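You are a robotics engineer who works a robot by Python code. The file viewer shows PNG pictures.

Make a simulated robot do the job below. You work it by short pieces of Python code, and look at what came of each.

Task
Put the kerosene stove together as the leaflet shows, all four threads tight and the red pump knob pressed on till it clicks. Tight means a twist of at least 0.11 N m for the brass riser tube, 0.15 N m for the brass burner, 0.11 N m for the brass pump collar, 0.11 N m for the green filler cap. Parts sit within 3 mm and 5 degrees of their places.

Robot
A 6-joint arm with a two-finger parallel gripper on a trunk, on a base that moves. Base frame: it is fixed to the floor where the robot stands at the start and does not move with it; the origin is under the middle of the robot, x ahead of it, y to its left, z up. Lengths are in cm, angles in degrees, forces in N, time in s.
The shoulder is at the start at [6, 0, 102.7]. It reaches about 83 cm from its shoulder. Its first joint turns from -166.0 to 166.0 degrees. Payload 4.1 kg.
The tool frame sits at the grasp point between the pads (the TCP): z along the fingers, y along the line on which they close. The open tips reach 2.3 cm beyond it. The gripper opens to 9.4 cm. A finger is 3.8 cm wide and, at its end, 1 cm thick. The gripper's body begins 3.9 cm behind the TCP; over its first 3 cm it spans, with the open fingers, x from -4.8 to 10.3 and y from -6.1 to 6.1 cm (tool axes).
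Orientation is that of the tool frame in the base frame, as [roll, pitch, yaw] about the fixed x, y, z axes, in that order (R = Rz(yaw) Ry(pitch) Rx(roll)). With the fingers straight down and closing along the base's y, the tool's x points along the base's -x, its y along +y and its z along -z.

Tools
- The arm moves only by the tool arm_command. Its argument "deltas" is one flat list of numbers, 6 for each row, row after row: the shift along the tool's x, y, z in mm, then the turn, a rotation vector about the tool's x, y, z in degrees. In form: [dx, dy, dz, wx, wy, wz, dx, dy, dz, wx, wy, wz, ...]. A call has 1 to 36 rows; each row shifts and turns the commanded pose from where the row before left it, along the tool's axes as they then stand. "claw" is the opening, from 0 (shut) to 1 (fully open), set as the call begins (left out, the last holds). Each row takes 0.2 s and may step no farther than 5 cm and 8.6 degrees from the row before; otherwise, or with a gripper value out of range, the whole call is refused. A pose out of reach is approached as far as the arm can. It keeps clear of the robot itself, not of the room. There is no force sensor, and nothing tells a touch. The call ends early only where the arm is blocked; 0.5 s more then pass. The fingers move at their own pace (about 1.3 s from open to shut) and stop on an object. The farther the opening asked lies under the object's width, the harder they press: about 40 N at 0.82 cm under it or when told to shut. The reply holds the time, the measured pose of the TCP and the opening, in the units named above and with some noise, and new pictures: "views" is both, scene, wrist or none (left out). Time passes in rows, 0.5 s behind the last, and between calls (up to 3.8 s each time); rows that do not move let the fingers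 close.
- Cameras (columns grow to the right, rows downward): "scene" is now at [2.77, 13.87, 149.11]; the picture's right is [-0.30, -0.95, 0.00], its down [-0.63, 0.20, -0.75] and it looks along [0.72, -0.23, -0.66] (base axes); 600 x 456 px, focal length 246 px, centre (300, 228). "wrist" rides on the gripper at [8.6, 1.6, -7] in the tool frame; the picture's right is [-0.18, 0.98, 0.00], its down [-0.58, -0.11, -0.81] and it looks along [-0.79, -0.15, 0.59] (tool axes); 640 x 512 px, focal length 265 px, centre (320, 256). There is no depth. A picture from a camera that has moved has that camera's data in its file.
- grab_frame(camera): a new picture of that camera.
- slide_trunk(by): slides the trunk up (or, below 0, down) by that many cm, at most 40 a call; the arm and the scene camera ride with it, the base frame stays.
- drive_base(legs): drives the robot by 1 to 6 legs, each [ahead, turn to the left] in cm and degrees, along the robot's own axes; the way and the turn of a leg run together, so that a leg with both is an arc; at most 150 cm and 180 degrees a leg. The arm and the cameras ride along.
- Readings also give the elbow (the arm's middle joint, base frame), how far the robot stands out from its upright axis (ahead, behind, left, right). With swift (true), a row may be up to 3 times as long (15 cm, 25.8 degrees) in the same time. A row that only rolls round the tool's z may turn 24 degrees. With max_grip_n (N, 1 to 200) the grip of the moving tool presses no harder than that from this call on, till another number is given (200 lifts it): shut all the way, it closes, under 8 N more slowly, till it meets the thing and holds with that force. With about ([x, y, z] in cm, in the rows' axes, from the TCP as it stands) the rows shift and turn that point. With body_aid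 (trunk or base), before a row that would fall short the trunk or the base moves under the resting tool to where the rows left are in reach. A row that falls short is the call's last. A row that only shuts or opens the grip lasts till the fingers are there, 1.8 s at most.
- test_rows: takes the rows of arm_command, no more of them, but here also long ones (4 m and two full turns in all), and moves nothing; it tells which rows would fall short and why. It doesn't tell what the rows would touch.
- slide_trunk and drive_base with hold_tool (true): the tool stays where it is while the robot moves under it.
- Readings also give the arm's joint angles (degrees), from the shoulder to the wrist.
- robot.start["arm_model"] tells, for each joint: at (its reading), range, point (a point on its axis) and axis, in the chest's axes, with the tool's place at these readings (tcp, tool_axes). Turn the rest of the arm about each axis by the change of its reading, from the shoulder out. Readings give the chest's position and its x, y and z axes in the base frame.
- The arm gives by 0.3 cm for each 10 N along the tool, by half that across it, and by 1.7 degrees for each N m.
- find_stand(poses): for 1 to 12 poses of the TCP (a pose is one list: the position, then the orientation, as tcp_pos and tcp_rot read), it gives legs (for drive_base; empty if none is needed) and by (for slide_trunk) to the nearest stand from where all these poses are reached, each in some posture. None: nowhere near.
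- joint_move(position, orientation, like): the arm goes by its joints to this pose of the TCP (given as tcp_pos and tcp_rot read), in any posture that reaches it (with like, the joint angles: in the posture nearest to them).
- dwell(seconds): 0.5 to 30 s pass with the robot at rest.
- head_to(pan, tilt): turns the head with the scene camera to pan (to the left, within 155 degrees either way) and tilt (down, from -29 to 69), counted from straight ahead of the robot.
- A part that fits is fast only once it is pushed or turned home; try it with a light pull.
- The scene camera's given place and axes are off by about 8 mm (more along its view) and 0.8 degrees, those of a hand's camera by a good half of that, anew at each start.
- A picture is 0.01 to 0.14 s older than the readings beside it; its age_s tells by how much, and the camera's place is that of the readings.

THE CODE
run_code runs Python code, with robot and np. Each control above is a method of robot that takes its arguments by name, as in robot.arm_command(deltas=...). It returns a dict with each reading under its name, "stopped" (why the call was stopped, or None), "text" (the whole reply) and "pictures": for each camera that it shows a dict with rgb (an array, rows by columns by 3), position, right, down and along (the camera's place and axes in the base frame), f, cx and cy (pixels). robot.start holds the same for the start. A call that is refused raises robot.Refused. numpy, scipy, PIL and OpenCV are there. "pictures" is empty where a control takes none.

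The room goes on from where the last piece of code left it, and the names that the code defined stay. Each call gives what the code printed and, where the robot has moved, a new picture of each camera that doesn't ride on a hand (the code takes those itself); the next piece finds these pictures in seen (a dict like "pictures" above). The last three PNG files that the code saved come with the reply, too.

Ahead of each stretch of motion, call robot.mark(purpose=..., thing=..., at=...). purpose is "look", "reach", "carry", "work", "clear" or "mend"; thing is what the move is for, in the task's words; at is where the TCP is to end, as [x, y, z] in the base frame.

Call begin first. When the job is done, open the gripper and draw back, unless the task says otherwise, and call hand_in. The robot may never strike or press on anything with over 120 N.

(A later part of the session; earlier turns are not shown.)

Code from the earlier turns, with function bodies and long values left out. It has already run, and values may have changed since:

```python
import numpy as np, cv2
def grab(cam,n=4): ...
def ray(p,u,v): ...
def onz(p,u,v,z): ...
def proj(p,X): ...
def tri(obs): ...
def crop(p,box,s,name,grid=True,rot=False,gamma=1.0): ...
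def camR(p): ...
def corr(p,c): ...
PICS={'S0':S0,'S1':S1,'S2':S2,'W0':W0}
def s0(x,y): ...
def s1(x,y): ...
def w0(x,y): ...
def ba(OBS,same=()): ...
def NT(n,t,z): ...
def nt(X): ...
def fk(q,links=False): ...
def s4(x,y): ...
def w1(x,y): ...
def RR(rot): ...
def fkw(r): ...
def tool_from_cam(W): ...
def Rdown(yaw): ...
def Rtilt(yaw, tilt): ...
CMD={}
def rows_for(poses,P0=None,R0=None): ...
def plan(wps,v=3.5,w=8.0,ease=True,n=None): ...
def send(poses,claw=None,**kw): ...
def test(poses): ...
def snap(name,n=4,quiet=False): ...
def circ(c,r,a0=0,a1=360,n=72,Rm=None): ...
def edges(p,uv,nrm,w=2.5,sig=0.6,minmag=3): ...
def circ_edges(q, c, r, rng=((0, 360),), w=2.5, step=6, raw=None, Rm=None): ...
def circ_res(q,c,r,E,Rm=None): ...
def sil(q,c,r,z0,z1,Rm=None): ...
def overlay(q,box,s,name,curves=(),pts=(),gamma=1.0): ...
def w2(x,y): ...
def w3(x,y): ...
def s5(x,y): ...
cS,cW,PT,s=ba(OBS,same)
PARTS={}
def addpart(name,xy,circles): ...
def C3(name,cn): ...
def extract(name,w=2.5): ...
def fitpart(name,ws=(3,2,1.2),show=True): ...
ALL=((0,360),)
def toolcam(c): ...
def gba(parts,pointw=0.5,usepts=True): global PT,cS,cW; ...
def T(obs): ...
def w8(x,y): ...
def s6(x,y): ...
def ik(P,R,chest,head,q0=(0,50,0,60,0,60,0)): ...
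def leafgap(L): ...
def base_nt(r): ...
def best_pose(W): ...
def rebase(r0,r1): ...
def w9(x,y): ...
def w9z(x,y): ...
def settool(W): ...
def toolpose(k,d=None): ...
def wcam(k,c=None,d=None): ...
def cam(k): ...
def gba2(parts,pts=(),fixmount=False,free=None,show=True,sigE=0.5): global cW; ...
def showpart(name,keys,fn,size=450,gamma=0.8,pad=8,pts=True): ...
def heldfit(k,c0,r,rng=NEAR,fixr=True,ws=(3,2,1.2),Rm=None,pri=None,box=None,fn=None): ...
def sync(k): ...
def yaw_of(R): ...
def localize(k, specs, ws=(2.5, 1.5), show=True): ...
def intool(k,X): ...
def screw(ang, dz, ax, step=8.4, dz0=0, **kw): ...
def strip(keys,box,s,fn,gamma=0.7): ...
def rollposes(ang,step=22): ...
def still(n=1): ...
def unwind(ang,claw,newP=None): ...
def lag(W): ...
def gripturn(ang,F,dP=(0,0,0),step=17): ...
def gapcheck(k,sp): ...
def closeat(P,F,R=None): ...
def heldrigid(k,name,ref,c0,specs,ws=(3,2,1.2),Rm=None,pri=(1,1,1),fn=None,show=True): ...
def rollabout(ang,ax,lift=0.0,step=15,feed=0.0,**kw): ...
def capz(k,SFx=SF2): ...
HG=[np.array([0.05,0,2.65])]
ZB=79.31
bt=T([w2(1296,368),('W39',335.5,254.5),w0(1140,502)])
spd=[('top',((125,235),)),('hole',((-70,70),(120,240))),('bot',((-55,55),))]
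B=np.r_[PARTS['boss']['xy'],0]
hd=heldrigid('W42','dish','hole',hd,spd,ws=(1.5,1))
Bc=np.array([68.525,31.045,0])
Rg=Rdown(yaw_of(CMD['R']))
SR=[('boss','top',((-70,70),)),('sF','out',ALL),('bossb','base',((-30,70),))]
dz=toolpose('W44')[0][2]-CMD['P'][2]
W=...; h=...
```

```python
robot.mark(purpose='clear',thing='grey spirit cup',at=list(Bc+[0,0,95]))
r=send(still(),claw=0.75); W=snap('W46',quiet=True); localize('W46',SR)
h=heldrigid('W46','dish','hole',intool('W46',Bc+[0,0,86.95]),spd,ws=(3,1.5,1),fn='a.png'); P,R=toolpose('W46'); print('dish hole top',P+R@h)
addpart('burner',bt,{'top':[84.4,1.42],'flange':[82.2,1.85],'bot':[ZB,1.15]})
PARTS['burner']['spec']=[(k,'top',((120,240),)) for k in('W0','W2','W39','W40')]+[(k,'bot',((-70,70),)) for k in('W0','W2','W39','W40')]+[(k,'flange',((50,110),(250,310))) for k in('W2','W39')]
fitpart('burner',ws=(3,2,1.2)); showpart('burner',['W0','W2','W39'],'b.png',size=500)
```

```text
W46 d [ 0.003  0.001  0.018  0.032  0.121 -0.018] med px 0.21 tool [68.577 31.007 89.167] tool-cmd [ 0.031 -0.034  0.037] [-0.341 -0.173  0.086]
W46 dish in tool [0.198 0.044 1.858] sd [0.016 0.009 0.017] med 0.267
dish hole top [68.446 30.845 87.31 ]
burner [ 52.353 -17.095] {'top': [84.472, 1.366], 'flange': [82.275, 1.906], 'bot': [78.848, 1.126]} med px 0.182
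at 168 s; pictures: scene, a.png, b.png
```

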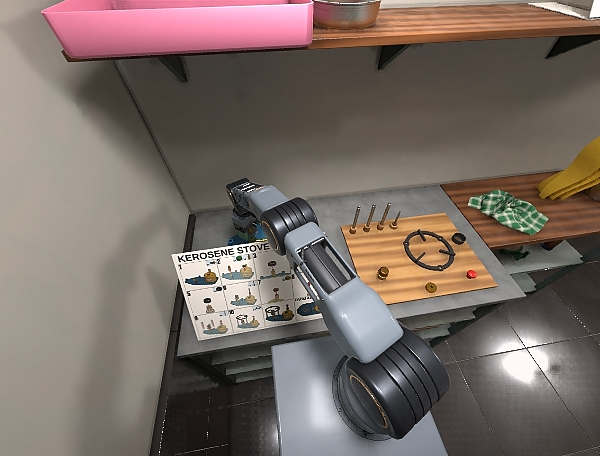

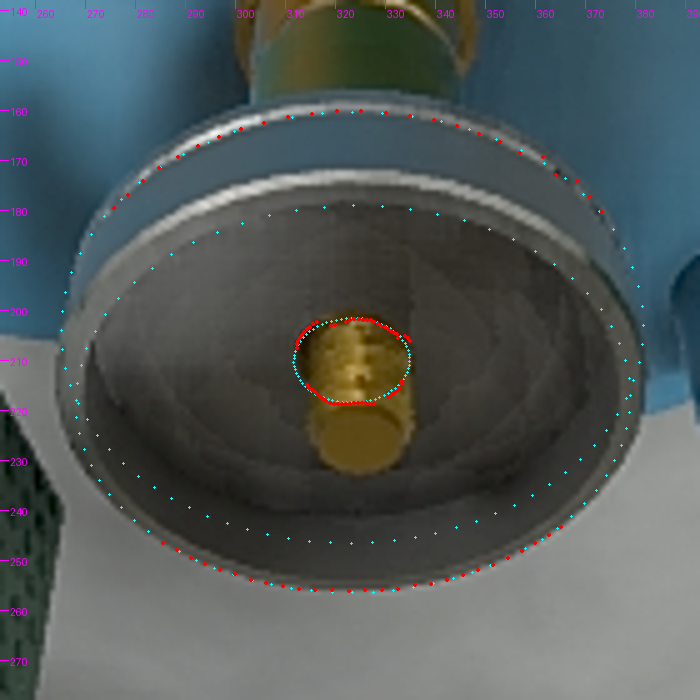

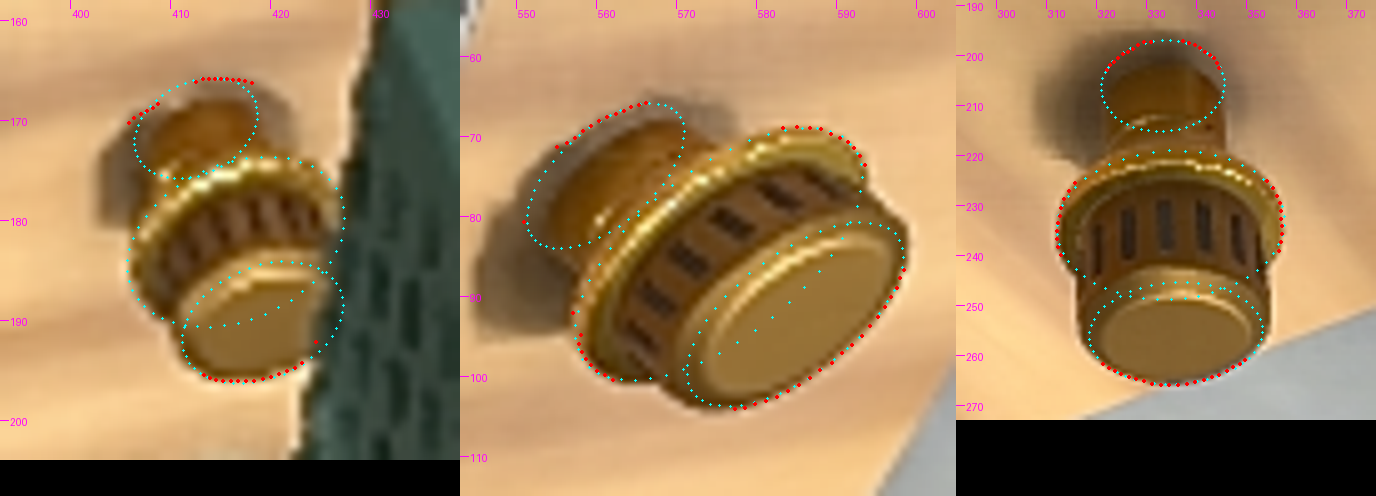

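```python
Uc=np.r_[PARTS['burner']['xy'],0]
robot.mark(purpose='reach',thing='brass burner',at=list(Uc+[0,0,85]))
ps=plan([(Bc+[0,0,94],None),(NT(72,14,100),Rdown(246)),(NT(69,-4,101.5),Rdown(258)),(NT(57,-20,100),Rdown(275)),(Uc+[0,0,91.5],Rdown(288))],v=4.2); test(ps)
r=send(ps,claw=0.6); W=snap('W47')
addpart('burner',Uc,{'top':[84.35,1.45],'flange':[82.15,1.9],'bot':[ZB,1.1]})
showpart('burner',['W39','W47'],'b.png',size=600); crop(W,(0,0,640,330),2,'a.png')
```

```text
every row is in reach
W47 cmd [ 52.353 -17.095  91.5  ] q [31.8, 37.8, 0.0, 118.0, -0.3, 24.1, -130.6] open 5.64 chest [10.11, -2.92, 116.12] [-59.0, 0.0] t 172.2
  cam-cmd [-0.139  0.139 -0.104] [-0.14  -0.137 -0.145]  tcp-cmd [-0.213 -0.055 -0.08 ] [-0.221  0.033 -0.1  ]  fk-cmd [-0.289 -0.172  0.126] [-0.144 -0.045 -0.039]
at 172 s; pictures: scene, b.png, a.png
```

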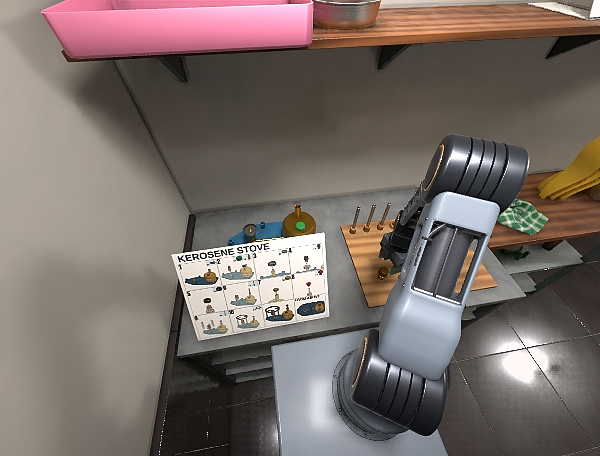

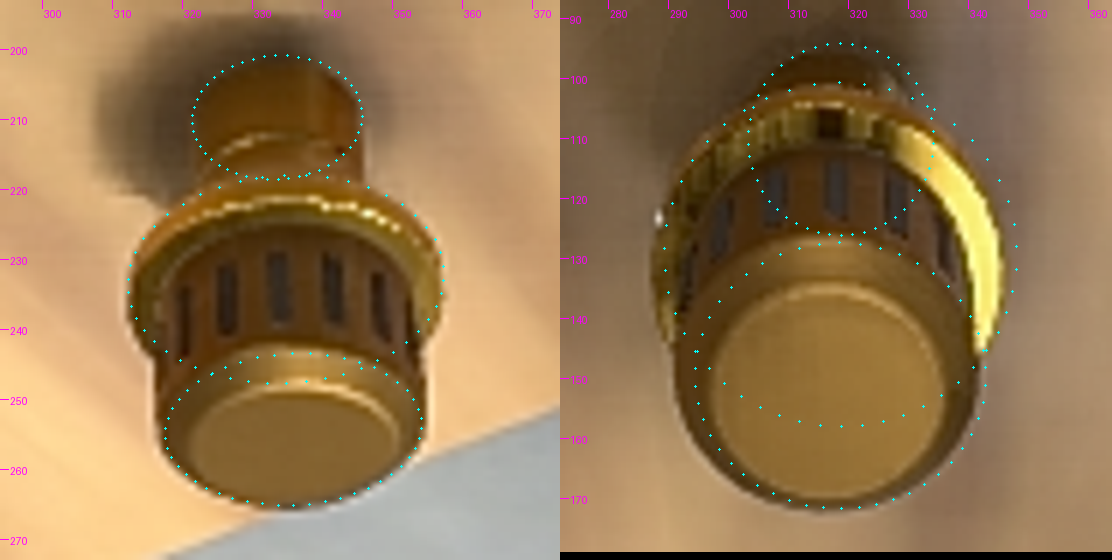

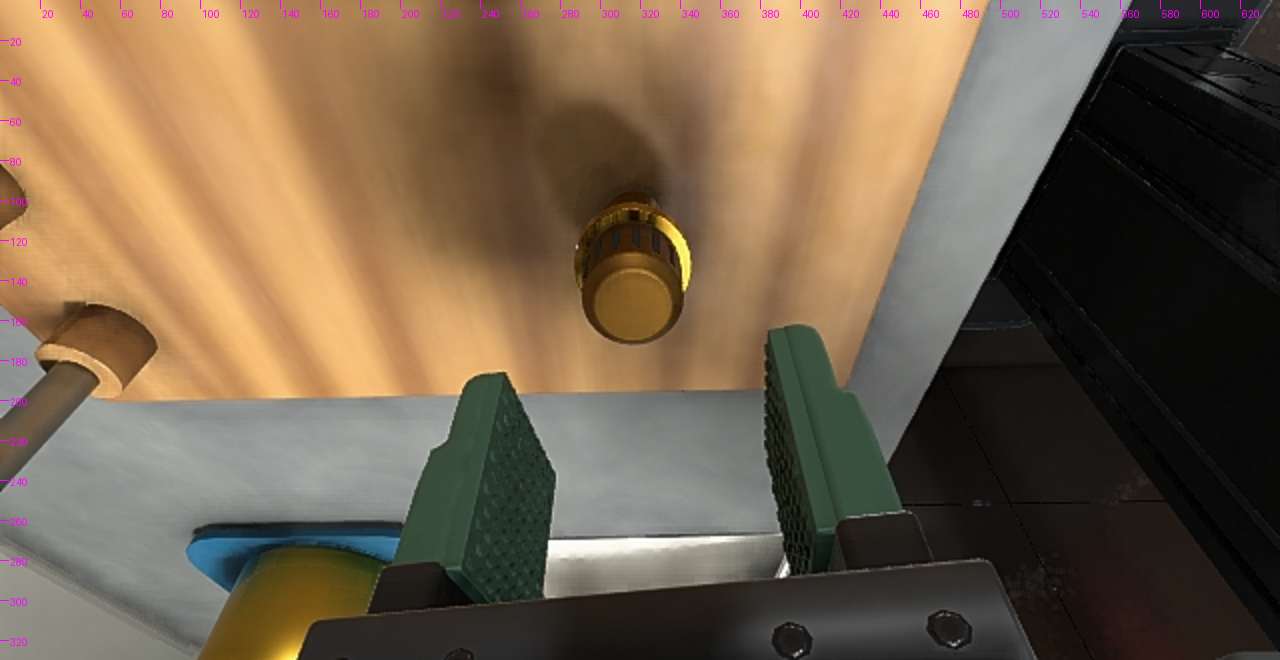

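```python
addpart('burner',[52.45,-17.08],{'top':[84.25,1.52],'flange':[82.15,1.9],'bot':[ZB,1.05]})
PARTS['burner']['spec']=[('W47','top',((80,280),)),('W39','top',((80,120),(240,280))),('W47','flange',((40,95),(265,320))),('W39','flange',((40,100),(260,320))),('W2','flange',((50,100),(260,310)))]
fitpart('burner',ws=(2,1.2)); Uc=np.r_[PARTS['burner']['xy'],0]
P,R=toolpose('W47'); CMD['P']=CMD['P']+0.6*(P-CMD['P'])
r=send(plan([(Uc+[0,0,85.0],None)],v=2.0)); W=snap('W48')
showpart('burner',['W39','W47','W48'],'b.png',size=500)
```

```text
burner [ 52.472 -16.816] {'top': [83.883, 1.572], 'flange': [81.902, 1.907], 'bot': [79.31, 1.05]} med px 0.108
W48 cmd [ 52.472 -16.816  85.   ] q [31.1, 48.8, 0.0, 113.8, -0.5, 17.2, -129.6] open 5.64 chest [10.11, -2.91, 116.11] [-59.0, 0.0] t 173.8
  cam-cmd [ 0.057  0.009 -0.065] [-0.224 -0.029 -0.132]  tcp-cmd [ 0.068 -0.074 -0.01 ] [-0.221  0.033 -0.1  ]  fk-cmd [ 0.072 -0.133  0.186] [-0.211 -0.125 -0.135]
at 174 s; pictures: scene, b.png
```

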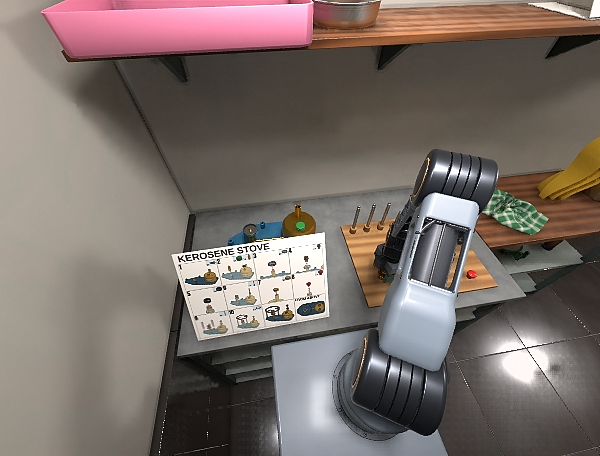

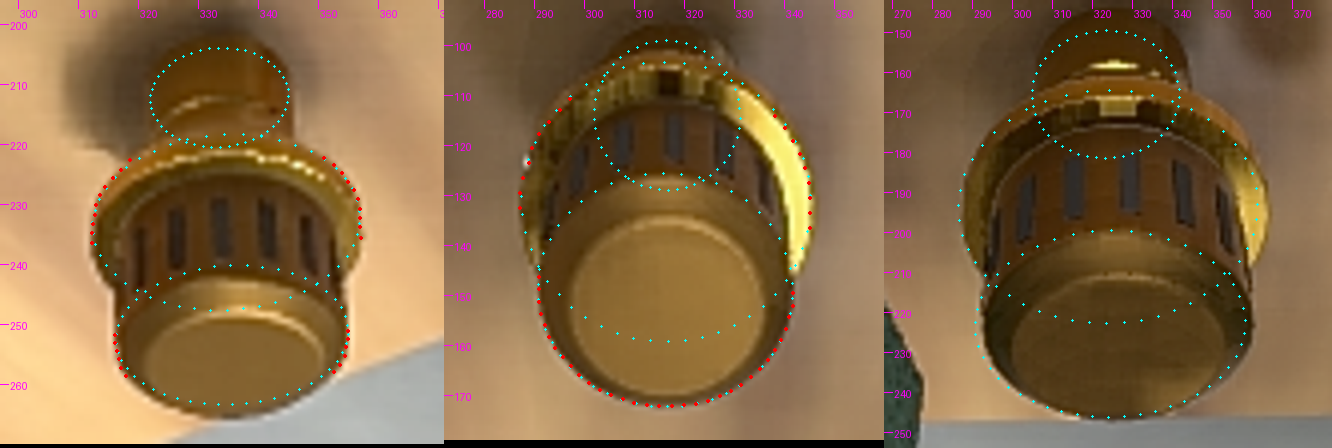

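```python
bt=T([w2(1296,368),('W39',335,256),('W47',316.5,151.5),('W48',327,226.5)])
addpart('burner',bt,{'face':[bt[2],1.17],'top':[bt[2]-0.42,1.54],'flange':[82.0,1.9],'bot':[ZB,1.1]})
PARTS['burner']['spec']=[('W47','face',((100,260),)),('W2','face',((60,120),(240,300))),('W48','face',((60,140),(220,300))),('W39','face',((60,130),(230,300))),('W47','top',((80,130),(230,280))),('W48','top',((80,120),(240,280))),
 ('W47','flange',((40,95),(265,320))),('W39','flange',((40,100),(260,320))),('W48','flange',((30,95),(265,330))),('W48','bot',((-70,70),)),('W39','bot',((-70,70),)),('W2','bot',((-70,70),))]
extract('burner',1.5); gba2(['burner'],fixmount=True,show=False); extract('burner',1.2); gba2(['burner'],fixmount=True)
showpart('burner',['W39','W47','W48'],'b.png',size=500); print(intool('W48',C3('burner','bot')[0]))
```

```text
[ 52.433 -17.025  84.258] [ 49.124 -25.018  84.258] [array([-0.3,  0.6]), array([ 0.3, -1.3]), array([ 0.8, -0.2]), array([-0.8,  1.9])]
cW [ 0.027  0.189  0.112 -0.232  0.115 -0.458] sd [0.001 0.001 0.001 0.001 0.001 0.001] cam in tool [ 8.959  1.477 -7.343] finger [1.87  2.315 0.076] rms 0.424
{'W2': [-0.01, -0.01, -0.02, 0.06, -0.04, -0.01], 'W39': [-0.0, 0.01, 0.0, -0.02, -0.02, -0.04], 'W47': [-0.0, 0.0, 0.0, -0.05, -0.02, 0.02], 'W48': [0.0, -0.0, -0.0, 0.01, 0.07, 0.02]}
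burner [ 52.43  -16.974] {'face': [84.391, 1.187], 'top': [84.104, 1.545], 'flange': [81.998, 1.886], 'bot': [79.209, 1.096]}
[0.096 0.156 5.848]
at 174 s; pictures: b.png
```

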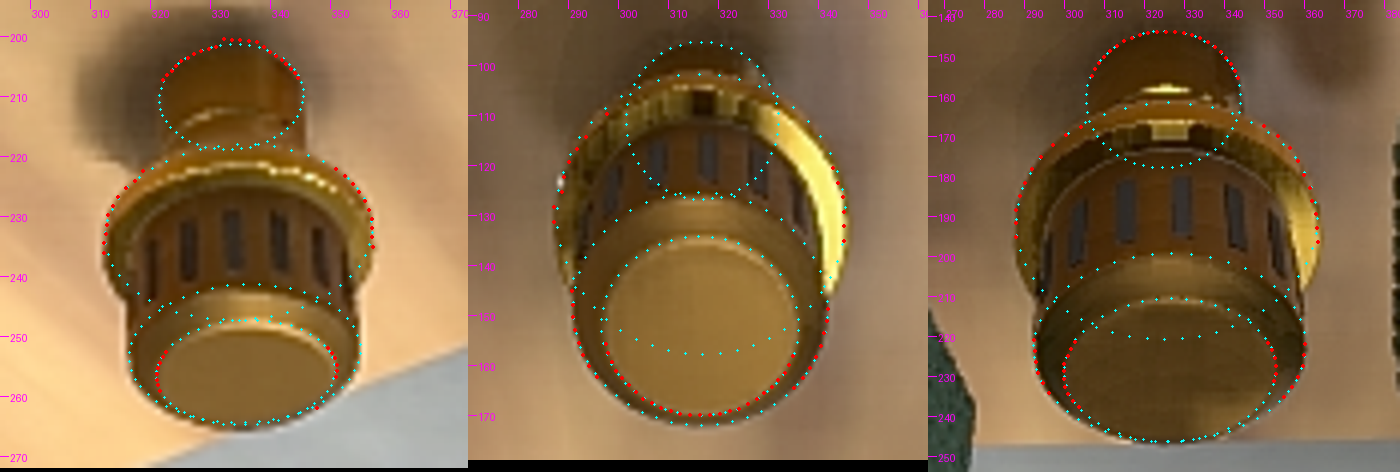

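```python
PARTS['burner']['pri']=[('bot',0,79.31,0.02)]; gba2(['burner'],fixmount=True)
Uc=np.r_[PARTS['burner']['xy'],0]; sync('W48'); r=closeat(Uc+[0,0,84.95],25,Rdown(yaw_of(CMD['R']))); W=snap('W49')
spb=[('face',((60,140),(220,300))),('flange',((30,75),(285,330))),('bot',((-70,70),))]
heldrigid('W48','burner','bot',intool('W48',C3('burner','bot')[0]),spb,ws=(1.2,1))
hb=heldrigid('W49','burner','bot',[0,0,5.64],spb,ws=(3,2,1),fn='a.png'); print(intool('W49',C3('burner','bot')[0]))
```

```text
cW [ 0.027  0.189  0.112 -0.232  0.115 -0.458] sd [0.001 0.001 0.001 0.001 0.001 0.001] cam in tool [ 8.959  1.477 -7.343] finger [1.87  2.314 0.076] rms 0.428
{'W2': [-0.01, -0.01, -0.02, 0.07, -0.03, 0.0], 'W39': [-0.0, 0.0, 0.0, -0.0, -0.01, -0.02], 'W47': [-0.0, 0.0, -0.0, -0.06, -0.03, 0.02], 'W48': [0.0, -0.0, -0.0, -0.01, 0.06, 0.03]}
burner [ 52.421 -17.027] {'face': [84.452, 1.181], 'top': [84.162, 1.538], 'flange': [82.069, 1.877], 'bot': [79.305, 1.096]}
W49 cmd [ 52.421 -17.027  84.95 ] q [31.7, 48.8, 0.0, 113.9, 0.8, 17.2, -131.4] open 3.05 chest [10.11, -2.91, 116.12] [-59.0, 0.0] t 175.0
  cam-cmd [0.001 0.136 0.092] [ 0.239 -0.219 -0.004]  tcp-cmd [-0.041 -0.103  0.23 ] [ 0.252 -0.129  0.026]  fk-cmd [-0.068 -0.161  0.222] [ 0.181 -0.18  -0.05 ]
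W48 burner in tool [0.233 0.184 5.625] sd [0.015 0.005 0.022] med 0.128
W49 burner in tool [0.123 0.045 5.557] sd [0.017 0.006 0.024] med 0.146
[-0.013 -0.021  5.826]
at 175 s; pictures: scene, a.png
```

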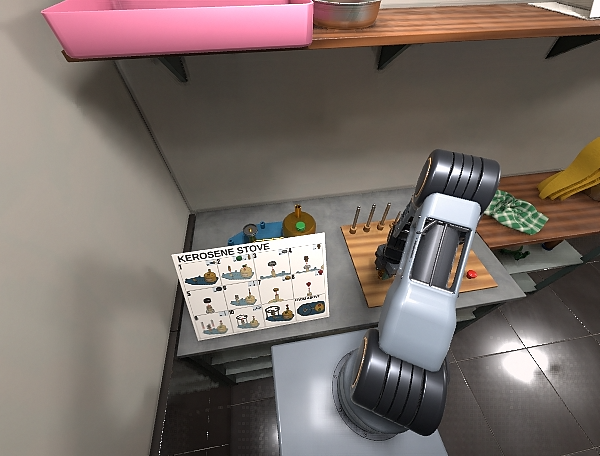

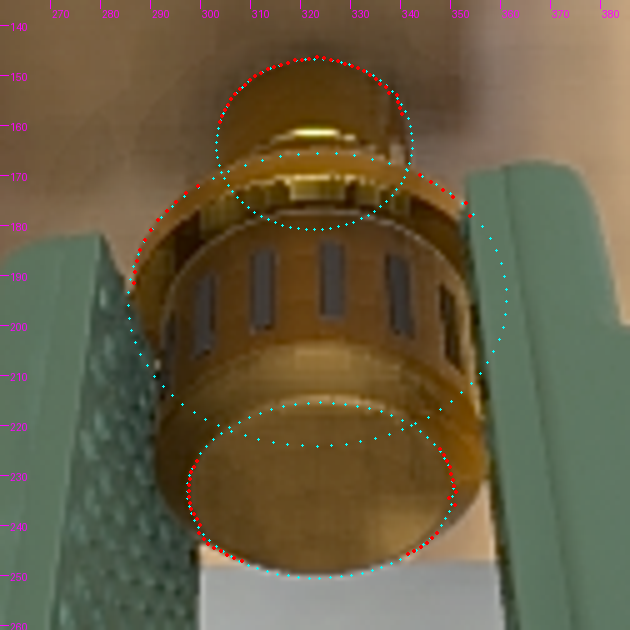

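```python
hb=np.array([0.03,0.03,5.70]); CMD['P']=CMD['P']+[0,0,0.08]
robot.mark(purpose='carry',thing='brass burner',at=list(Bc+[0,0,93]))
ps=plan([(Uc+[0,0,92],Rdown(294)),(NT(58,-19,101),Rdown(312)),(NT(69,-2,103),Rdown(335)),(NT(72.3,15,101.5),Rdown(358)),(Bc+[0,0,97.0],Rdown(374))],v=4.2); test(ps)
r=send(ps); W=snap('W50')
SR2=[('boss','top',((-70,70),)),('sL','out',ALL),('bossb','base',((-70,70),))]
localize('W50',SR2); print(intool('W50',Bc+[0,0,88.13]))
overlay(cam('W50'),(250,50,400,260),5,'a.png',[circ(Bc+[0,0,88.13],0.4),circ(*C3('boss','top')),circ(*C3('bossb','base')),circ(Bc+[0,0,86.95+0.9],2.49)],gamma=0.7)
crop(W,(0,0,640,330),2,'b.png')
```

```text
every row is in reach
W50 cmd [68.525 31.045 97.   ] q [-23.2, 65.6, 0.0, 49.2, 0.0, 65.1, -161.7] open 3.01 chest [10.12, -2.9, 116.12] [-59.0, 0.0] t 179.0
  cam-cmd [ 0.056  0.071 -0.036] [ 0.034  0.03  -0.3  ]  tcp-cmd [0.155 0.105 0.08 ] [ 0.194  0.048 -0.2  ]  fk-cmd [ 0.098 -0.07   0.168] [ 0.042 -0.077 -0.216]
W50 d [-0.001 -0.005 -0.005  0.064 -0.002 -0.036] med px 0.16 tool [68.692 31.079 97.035] tool-cmd [0.167 0.034 0.035] [ 0.066  0.007 -0.268]
[-0.171  0.003  8.905]
at 179 s; pictures: scene, a.png, b.png
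```

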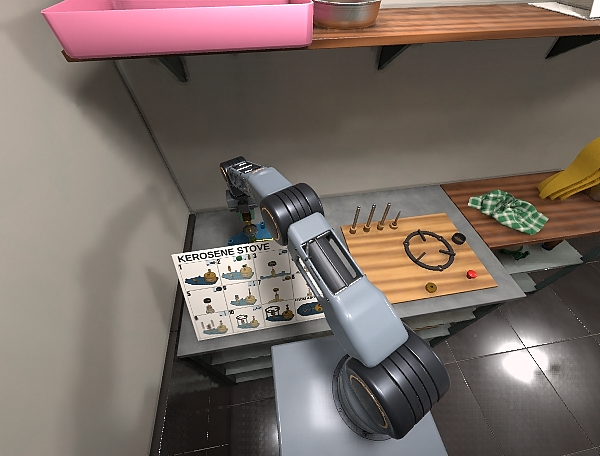

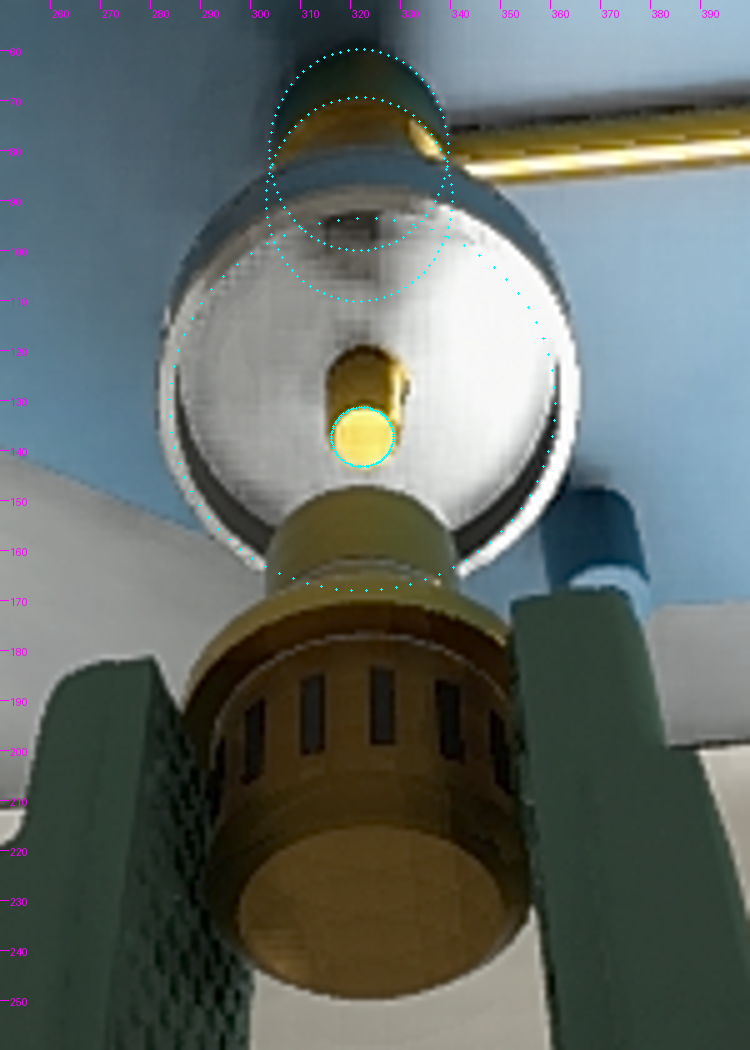

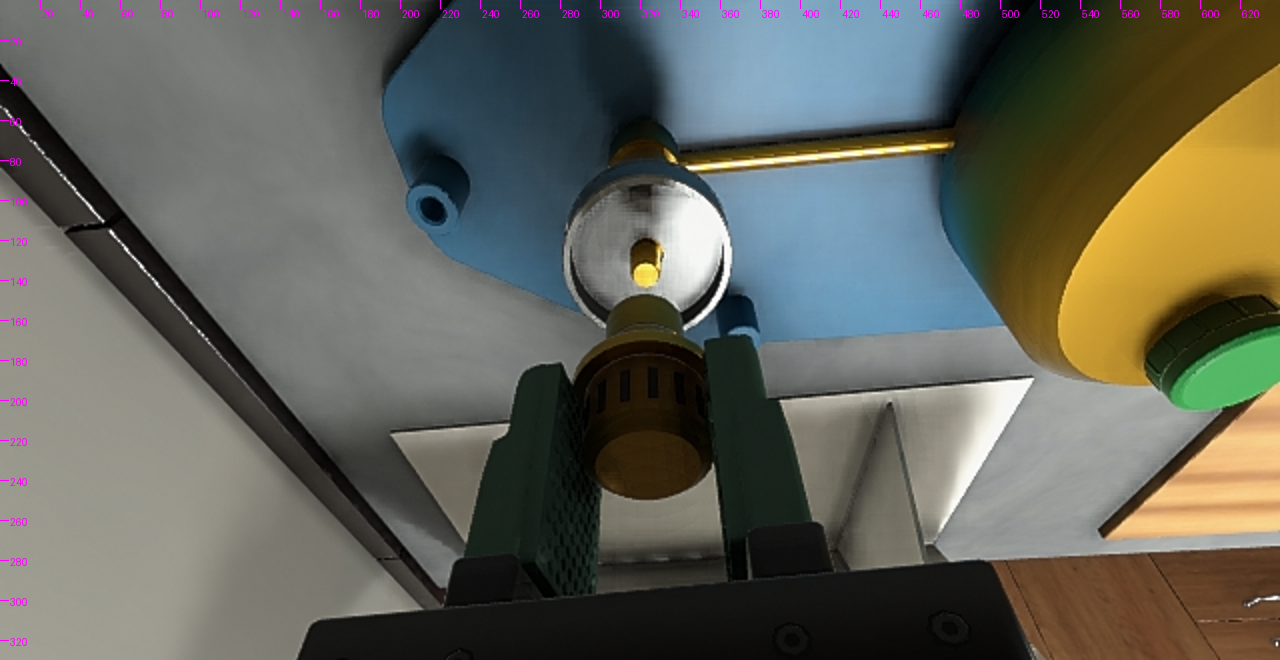

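```python
addpart('dish2',Bc,{'top':[87.68,2.49]}); PARTS['dish2']['spec']=[('W50','top',((60,130),(230,300)))]; PARTS['dish2']['pri']=[('top',1,2.49,0.01)]; fitpart('dish2',ws=(2,1.2))
sync('W50'); Rg=Rdown(yaw_of(CMD['R']))
r=send(plan([(Bc+[0,0,88.13+0.25]-Rg@hb,Rg)],v=1.0)); W=snap('W51')
SR3=[('sL','out',ALL),('bossb','base',((-70,70),)),('boss','top',((-60,60),))]
localize('W51',SR3); print(intool('W51',Bc+[0,0,88.13]),hb)
overlay(cam('W51'),(250,60,400,260),5,'a.png',[circ(Bc+[0,0,88.13],0.4),circ(*C3('boss','top')),circ(*C3('bossb','base')),circ(*C3('dish2','top'))],gamma=0.7)
```

```text
dish2 [68.639 30.987] {'top': [87.872, 2.49]} med px 0.033
W51 cmd [68.489 31.067 94.08 ] q [-23.2, 67.6, 0.0, 50.5, 0.0, 61.8, -161.6] open 3.01 chest [10.12, -2.9, 116.12] [-59.0, 0.0] t 180.3
  cam-cmd [-0.207 -0.023  0.057] [ 0.086 -0.145 -0.043]  tcp-cmd [-0.129 -0.227  0.12 ] [ 0.145 -0.17   0.068]  fk-cmd [-0.172 -0.284  0.208] [ 0.042 -0.077 -0.048]
W51 d [ 0.001  0.004 -0.006 -0.014  0.023 -0.026] med px 0.14 tool [68.305 30.912 94.182] tool-cmd [-0.183 -0.155  0.102] [ 0.09  -0.132 -0.028]
[ 0.229 -0.071  6.053] [0.03 0.03 5.7 ]
at 180 s; pictures: scene, a.png
```

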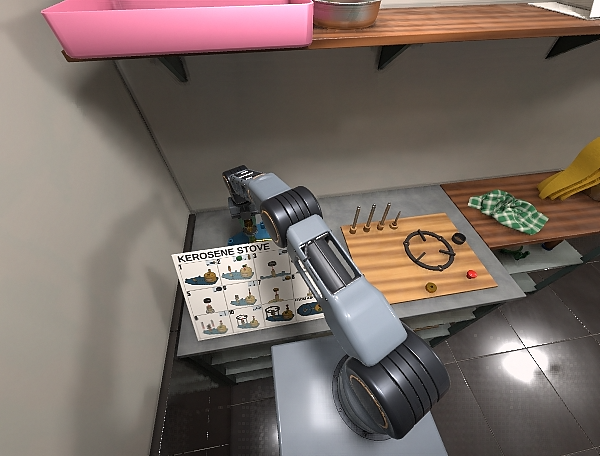

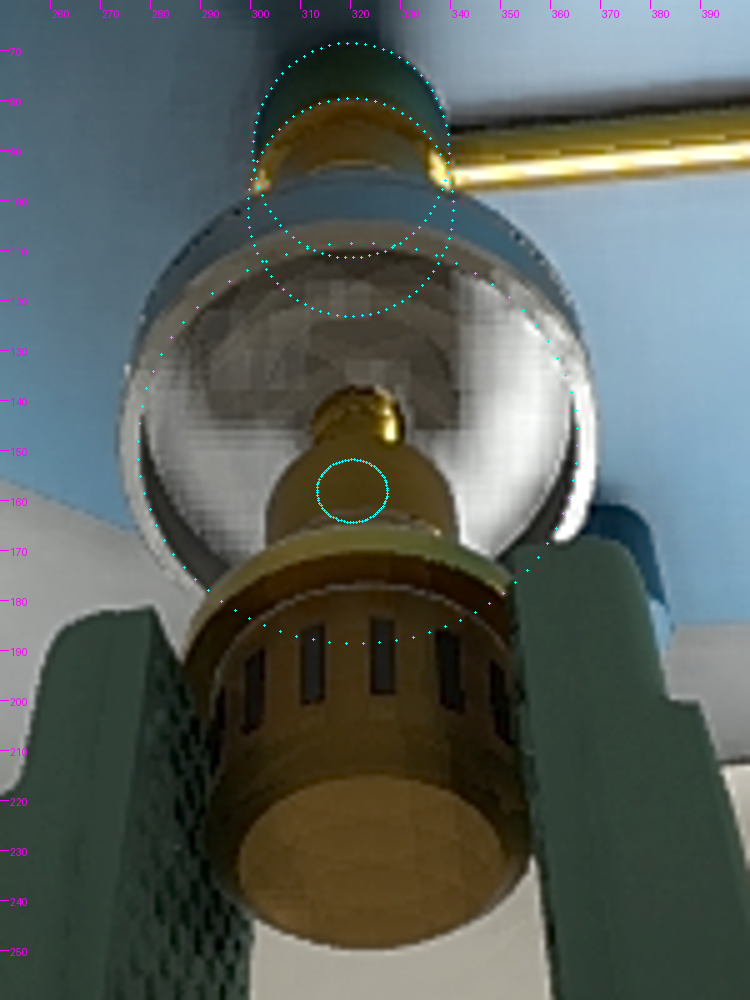

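```python
CH=np.array([10.115,-2.9,116.12]); HD=8.87
def ikq(P,R,q0,ch=CH,hd_=HD): return ik(P,R,ch,hd_,q0)[0]
J=[0,1,3,4,5,6]
def rep(a,b,synced):
    qa=np.array(PICS[a]['r']['joint angles']); qb=np.array(PICS[b]['r']['joint angles'])
    ca=toolpose(a,np.zeros(6)) if synced else PICS[a]['cmd']
    if synced: ca=toolpose(a)
    dq=ikq(*PICS[b]['cmd'],qb)-ikq(*ca,qa); dm=ikq(*toolpose(b),qb)-ikq(*toolpose(a),qa)
    print(a,b,'cmd',dq[J].round(2),'miss(reading)',((qb-qa)-dq)[J].round(2),'miss(pose)',(dm-dq)[J].round(2))
np.set_printoptions(linewidth=200)
for a,b,s_ in [('W11','W12',1),('W12','W13',0),('W21','W22',0),('W22','W23',0),('W23','W24',1),('W24','W25',1),('W27','W28',1),('W31','W33',0),('W40','W41',0),('W42','W43',1),('W43','W44',0),('W48','W49',1),('W50','W51',1)]: rep(a,b,s_)
```

```text
W11 W12 cmd [ 0.03  3.04 -1.9   0.35 -1.48 -0.2 ] miss(reading) [ 0.07  0.06 -0.2   0.15  0.18 -0.6 ] miss(pose) [ 0.06  0.12 -0.23  0.17  0.21 -0.56]
W12 W13 cmd [-0.02  0.91 -0.57 -0.   -0.34  0.02] miss(reading) [ 0.02 -0.01 -0.03 -0.1   0.14  0.08] miss(pose) [-0.01  0.38 -0.78 -0.09  0.6   0.08]
W21 W22 cmd [ 0.   -6.28  4.24  0.    2.03 -0.  ] miss(reading) [-0.    0.28 -0.54 -0.    0.17  0.6 ] miss(pose) [ 0.    0.4  -0.68  0.02  0.28  0.6 ]
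W22 W23 cmd [  49.34  -20.51   47.45   -0.    -26.94 -155.8 ] miss(reading) [-0.14  0.31  0.05  0.2  -0.36 -0.4 ] miss(pose) [-0.17 -0.1   0.61  0.4  -0.68 -0.48]
W23 W24 cmd [-0.19  9.98 -4.94 -0.54 -4.88  0.64] miss(reading) [ 0.29 -0.18 -0.36  0.24  0.88 -0.44] miss(pose) [ 0.23 -0.06 -0.49  0.15  0.88 -0.31]
W24 W25 cmd [-0.2   0.14  0.23  0.   -0.37  0.2 ] miss(reading) [ 0.    0.16 -0.03 -0.   -0.23  0.1 ] miss(pose) [-0.02  0.16  0.11 -0.11 -0.3   0.17]
W27 W28 cmd [ 0.17  1.41  0.    0.62 -1.37 -0.6 ] miss(reading) [ 0.03 -0.11  0.1   0.08 -0.23  0.  ] miss(pose) [ 0.01 -0.05  0.07  0.05 -0.24 -0.  ]
W31 W33 cmd [ 0.07  0.12 -0.21  0.    0.08 -0.07] miss(reading) [-0.07 -0.22  0.21  0.1   0.12 -0.03] miss(pose) [-0.04 -0.22  0.22  0.08  0.05  0.05]
W40 W41 cmd [-0.09  0.12 -0.03 -0.   -0.09  0.09] miss(reading) [ 0.09 -0.12  0.03 -0.1   0.19 -0.59] miss(pose) [ 0.13 -0.01 -0.13 -0.02  0.19 -0.6 ]
W42 W43 cmd [-0.03  5.16 -1.93 -0.31 -3.34  0.17] miss(reading) [ 0.03 -0.46  0.93  0.01 -0.76 -0.07] miss(pose) [-0.02 -0.31  0.65 -0.08 -0.58  0.08]
W43 W44 cmd [-0.01  1.   -0.7  -0.   -0.3   0.01] miss(reading) [ 0.01 -0.2   0.3   0.   -0.1  -0.01] miss(pose) [-0.01 -0.21  0.31 -0.01 -0.16 -0.03]
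W48 W49 cmd [ 0.42  0.22 -0.12  0.64  0.02 -1.03] miss(reading) [ 0.18 -0.22  0.22  0.66 -0.02 -0.77] miss(pose) [ 0.21 -0.34  0.23  0.97  0.03 -1.13]
W50 W51 cmd [-0.11  2.63  0.18 -0.07 -2.79  0.14] miss(reading) [ 0.11 -0.63  1.12  0.07 -0.51 -0.04] miss(pose) [ 0.03 -0.93  1.64  0.01 -0.87 -0.01]
at 180 s; pictures: none, as the robot has not moved
```

```python
def nudge(k,target,heldpt,dz=0.0,n=2,level=False,**kw):
    # move so that the held point lies over target (xy); height changes by dz
    P,R=toolpose(k); Rn=Rdown(yaw_of(R)) if level else R
    h=P+R@heldpt; want=np.array([target[0],target[1],h[2]+dz]); Pn=want-Rn@heldpt
    d=Pn-P; Rc=Rn@R.T@CMD['R']; print('nudge',d)
    return send(plan([(CMD['P']+d,Rc)],n=n,ease=False),**kw)
r=nudge('W51',Bc,hb,dz=-0.2); W=snap('W52'); localize('W52',SR3); print(intool('W52',Bc+[0,0,88.13]),hb)
```

```text
nudge [ 0.17   0.146 -0.2  ]
W52 cmd [68.659 31.213 93.88 ] q [-23.3, 68.2, 0.0, 49.6, 0.0, 62.1, -161.5] open 3.01 chest [10.13, -2.89, 116.12] [-59.0, 0.0] t 180.9
  cam-cmd [-0.127 -0.048  0.058] [ 0.07  -0.139  0.002]  tcp-cmd [-0.209 -0.173  0.12 ] [ 0.024 -0.097  0.068]  fk-cmd [-0.261 -0.249  0.247] [ 0.036 -0.071 -0.048]
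W52 d [-0.007  0.007 -0.012 -0.042 -0.005 -0.048] med px 0.22 tool [68.418 31.051 93.973] tool-cmd [-0.241 -0.162  0.093] [ 0.047 -0.11  -0.007]
[0.091 0.033 5.843] [0.03 0.03 5.7 ]
at 181 s; pictures: scene
```

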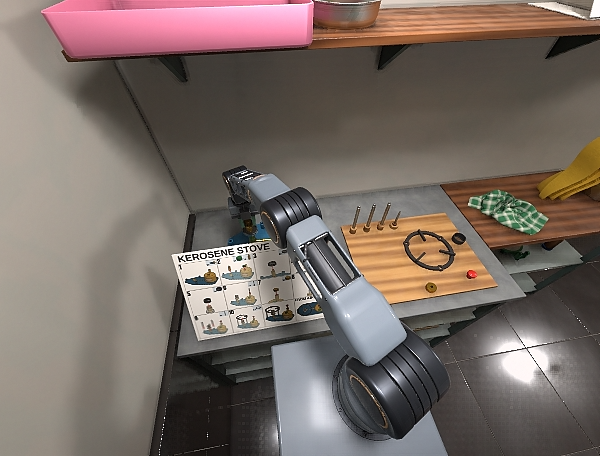

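```python
robot.mark(purpose='work',thing='brass burner',at=list(Bc+[0,0,92.6]))
r=nudge('W52',Bc,hb,dz=-0.85,n=4); W=snap('W53'); localize('W53',SR3); print(intool('W53',Bc+[0,0,88.13]),hb)
heldrigid('W52','burner','bot',[0.12,0.04,5.56],spb,ws=(1.5,1)); heldrigid('W53','burner','bot',[0.12,0.04,5.56],spb,ws=(1.5,1))
strip(['W52','W53'],(270,100,380,260),5,'a.png')
```

```text
nudge [ 0.06   0.012 -0.85 ]
W53 cmd [68.719 31.224 93.03 ] q [-23.3, 69.6, 0.0, 48.2, -0.1, 62.3, -161.5] open 3.01 chest [10.09, -2.93, 116.12] [-59.0, 0.0] t 181.9
  cam-cmd [-0.22  -0.026  0.209] [-0.149  0.05   0.064]  tcp-cmd [-0.159 -0.114  0.28 ] [-0.097 -0.024 -0.032]  fk-cmd [-0.225 -0.252  0.392] [-0.124  0.027 -0.007]
W53 d [-0.01  -0.002 -0.021  0.057 -0.025 -0.01 ] med px 0.15 tool [68.575 31.069 93.314] tool-cmd [-0.144 -0.156  0.284] [-0.143  0.028  0.01 ]
[-0.049 -0.001  5.184] [0.03 0.03 5.7 ]
W52 burner in tool [0.109 0.039 5.564] sd [0.018 0.006 0.026] med 0.227
W53 burner in tool [0.12  0.043 5.558] sd [0.019 0.006 0.025] med 0.193
at 182 s; pictures: scene, a.png
```

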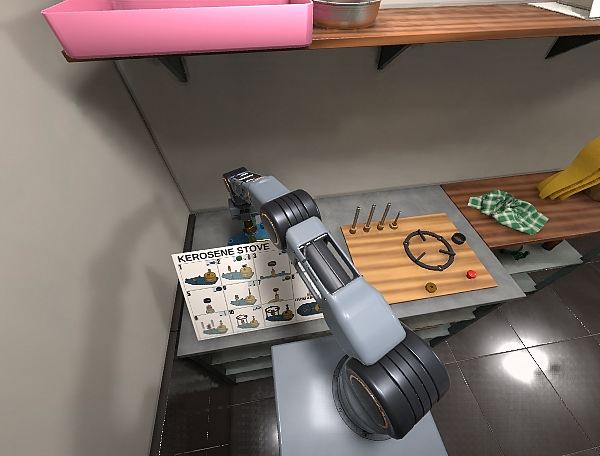

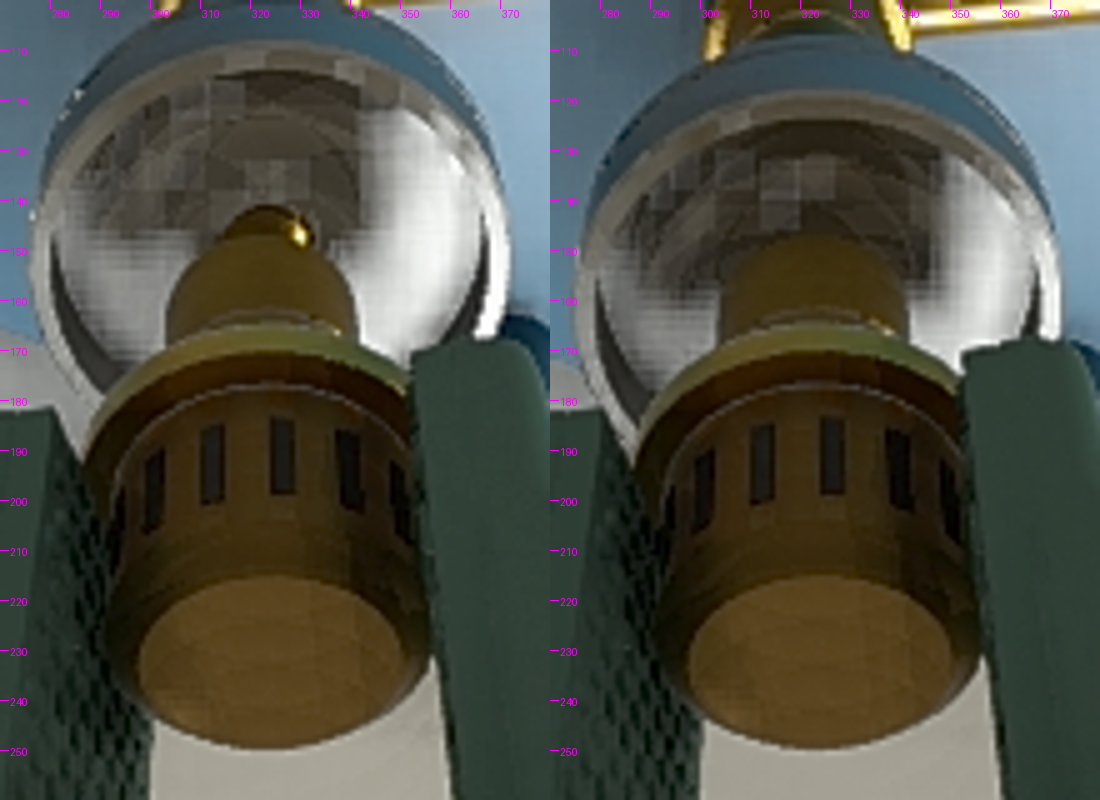

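```python
r=rollabout(328,[0.0,0.02],lift=-0.08,max_grip_n=18); W=snap('W54'); print('lag',lag(W))
SR4=[('sL','out',ALL),('sF','out',ALL),('bossb','base',((-70,70),))]
def burnz(k,S_):
    localize(k,S_,show=False); h=heldrigid(k,'burner','bot',HG[0],spb,show=False); P,R=toolpose(k); f=intool(k,Bc+[0,0,88])
    d=h-toolcam(cW)['position']; h2=h+d*(f[0]-h[0])/d[0]
    print(k,'tool',P,'burner',h,'axis',f,'bottom z',(P+R@h)[2].round(3),(P+R@h2)[2].round(3)); HG[0]=h
HG=[np.array([0.12,0.04,5.56])]; burnz('W53',SR3); burnz('W54',SR4)
strip(['W53','W54'],(270,100,380,260),5,'a.png')
```

```text
W54 cmd [68.709 31.219 92.95 ] q [-23.3, 69.4, 0.0, 48.7, 0.0, 61.7, 166.4] open 3.01 chest [10.1, -2.91, 116.12] [-59.0, 0.0] t 187.1
  cam-cmd [-0.234 -0.03   0.132] [ 0.125 -0.219 -0.033]  tcp-cmd [-0.149 -0.199  0.3  ] [ 0.002 -0.141 -0.032]  fk-cmd [-0.219 -0.209  0.403] [ 0.096 -0.178  0.046]
lag -0.03330985639634948
W53 tool [68.576 31.069 93.313] burner [0.167 0.056 5.514] axis [-0.049 -0.001  5.313] bottom z 87.799 87.482
W54 tool [68.518 31.041 93.109] burner [0.158 0.053 5.521] axis [-0.01  -0.004  5.109] bottom z 87.588 87.342
at 187 s; pictures: scene, a.png
```

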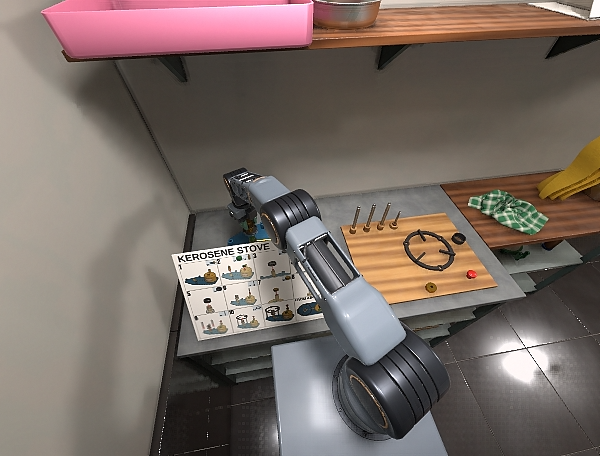

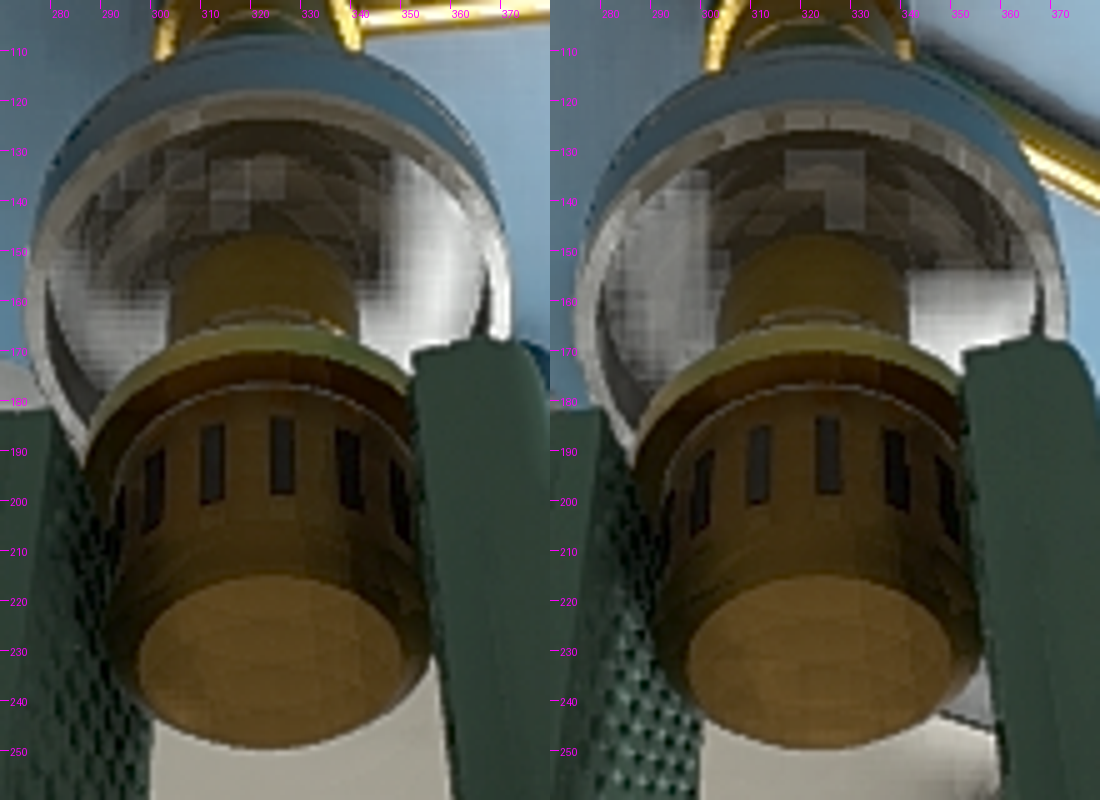

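```python
r=unwind(330,0.47,CMD['P']+[0,0,-0.02])
r=gripturn(330,15); W=snap('W55'); burnz('W55',SR4)
r=unwind(330,0.47,CMD['P']+[0,0,-0.17]); W=snap('W56',quiet=True); burnz('W56',SR3)
r=gripturn(330,15); W=snap('W57'); burnz('W57',SR4)
strip(['W55','W56','W57'],(280,130,370,255),5,'a.png')
```

```text
W55 cmd [68.709 31.219 92.93 ] q [-23.3, 70.0, 0.0, 48.2, -0.1, 62.0, 166.2] open 3.0 chest [10.19, -2.92, 116.0] [-59.0, 0.0] t 198.2
  cam-cmd [-0.258  0.01  -0.226] [-0.226  0.193  0.261]  tcp-cmd [-0.129 -0.199 -0.13 ] [-0.144  0.139  0.268]  fk-cmd [-0.188 -0.283 -0.125] [-0.203  0.156  0.293]
W55 tool [68.555 31.085 92.771] burner [0.14  0.045 5.336] axis [-0.027  0.004  4.771] bottom z 87.434 87.195
W56 tool [68.528 31.165 92.744] burner [0.153 0.147 5.269] axis [-0.035  0.114  4.745] bottom z 87.476 87.207
W57 cmd [68.709 31.219 92.76 ] q [-23.3, 70.0, 0.0, 48.4, -0.2, 61.5, 166.2] open 3.05 chest [10.15, -2.93, 116.01] [-59.0, 0.0] t 209.7
  cam-cmd [-0.337 -0.05  -0.079] [-0.146 -0.172  0.339]  tcp-cmd [-0.209 -0.129 -0.11 ] [-0.139 -0.144  0.368]  fk-cmd [-0.169 -0.273 -0.02 ] [-0.107 -0.17   0.353]
W57 tool [68.505 31.071 92.675] burner [0.151 0.045 5.33 ] axis [-0.006  0.015  4.675] bottom z 87.345 87.118
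at 210 s; pictures: scene, a.png
```

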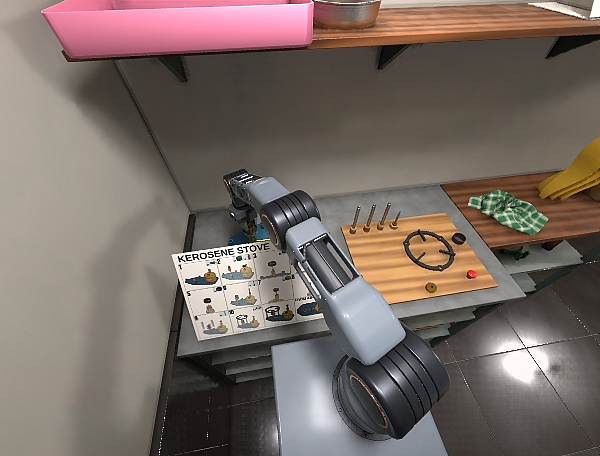

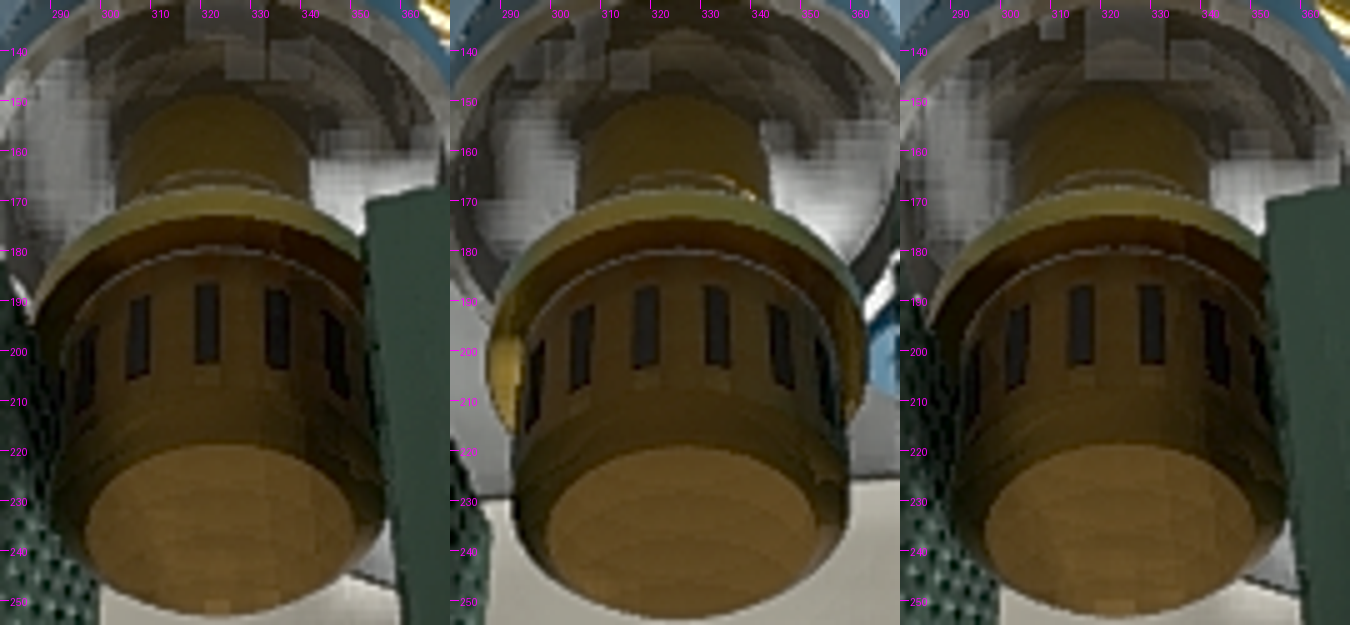

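```python
r=unwind(330,0.47,CMD['P']+[0,-0.02,-0.08]); W=snap('W58',quiet=True); burnz('W58',SR3)
r=gripturn(165,15); W=snap('W59'); 
strip(['W58','W59'],(280,130,370,255),6,'a.png')
```

```text
W58 tool [68.577 31.167 92.695] burner [0.092 0.159 5.347] axis [-0.081  0.111  4.695] bottom z 87.347 87.1
W59 cmd [68.709 31.199 92.68 ] q [-23.3, 70.2, 0.0, 47.9, -0.1, 61.8, 0.9] open 3.07 chest [10.14, -2.94, 116.01] [-59.0, 0.0] t 218.2
  cam-cmd [-0.091  0.029 -0.005] [ 0.032 -0.092  0.675]  tcp-cmd [-0.219 -0.139  0.18 ] [-0.086 -0.052  0.768]  fk-cmd [-0.117 -0.19   0.117] [-0.033 -0.123  0.605]
at 218 s; pictures: scene, a.png
```

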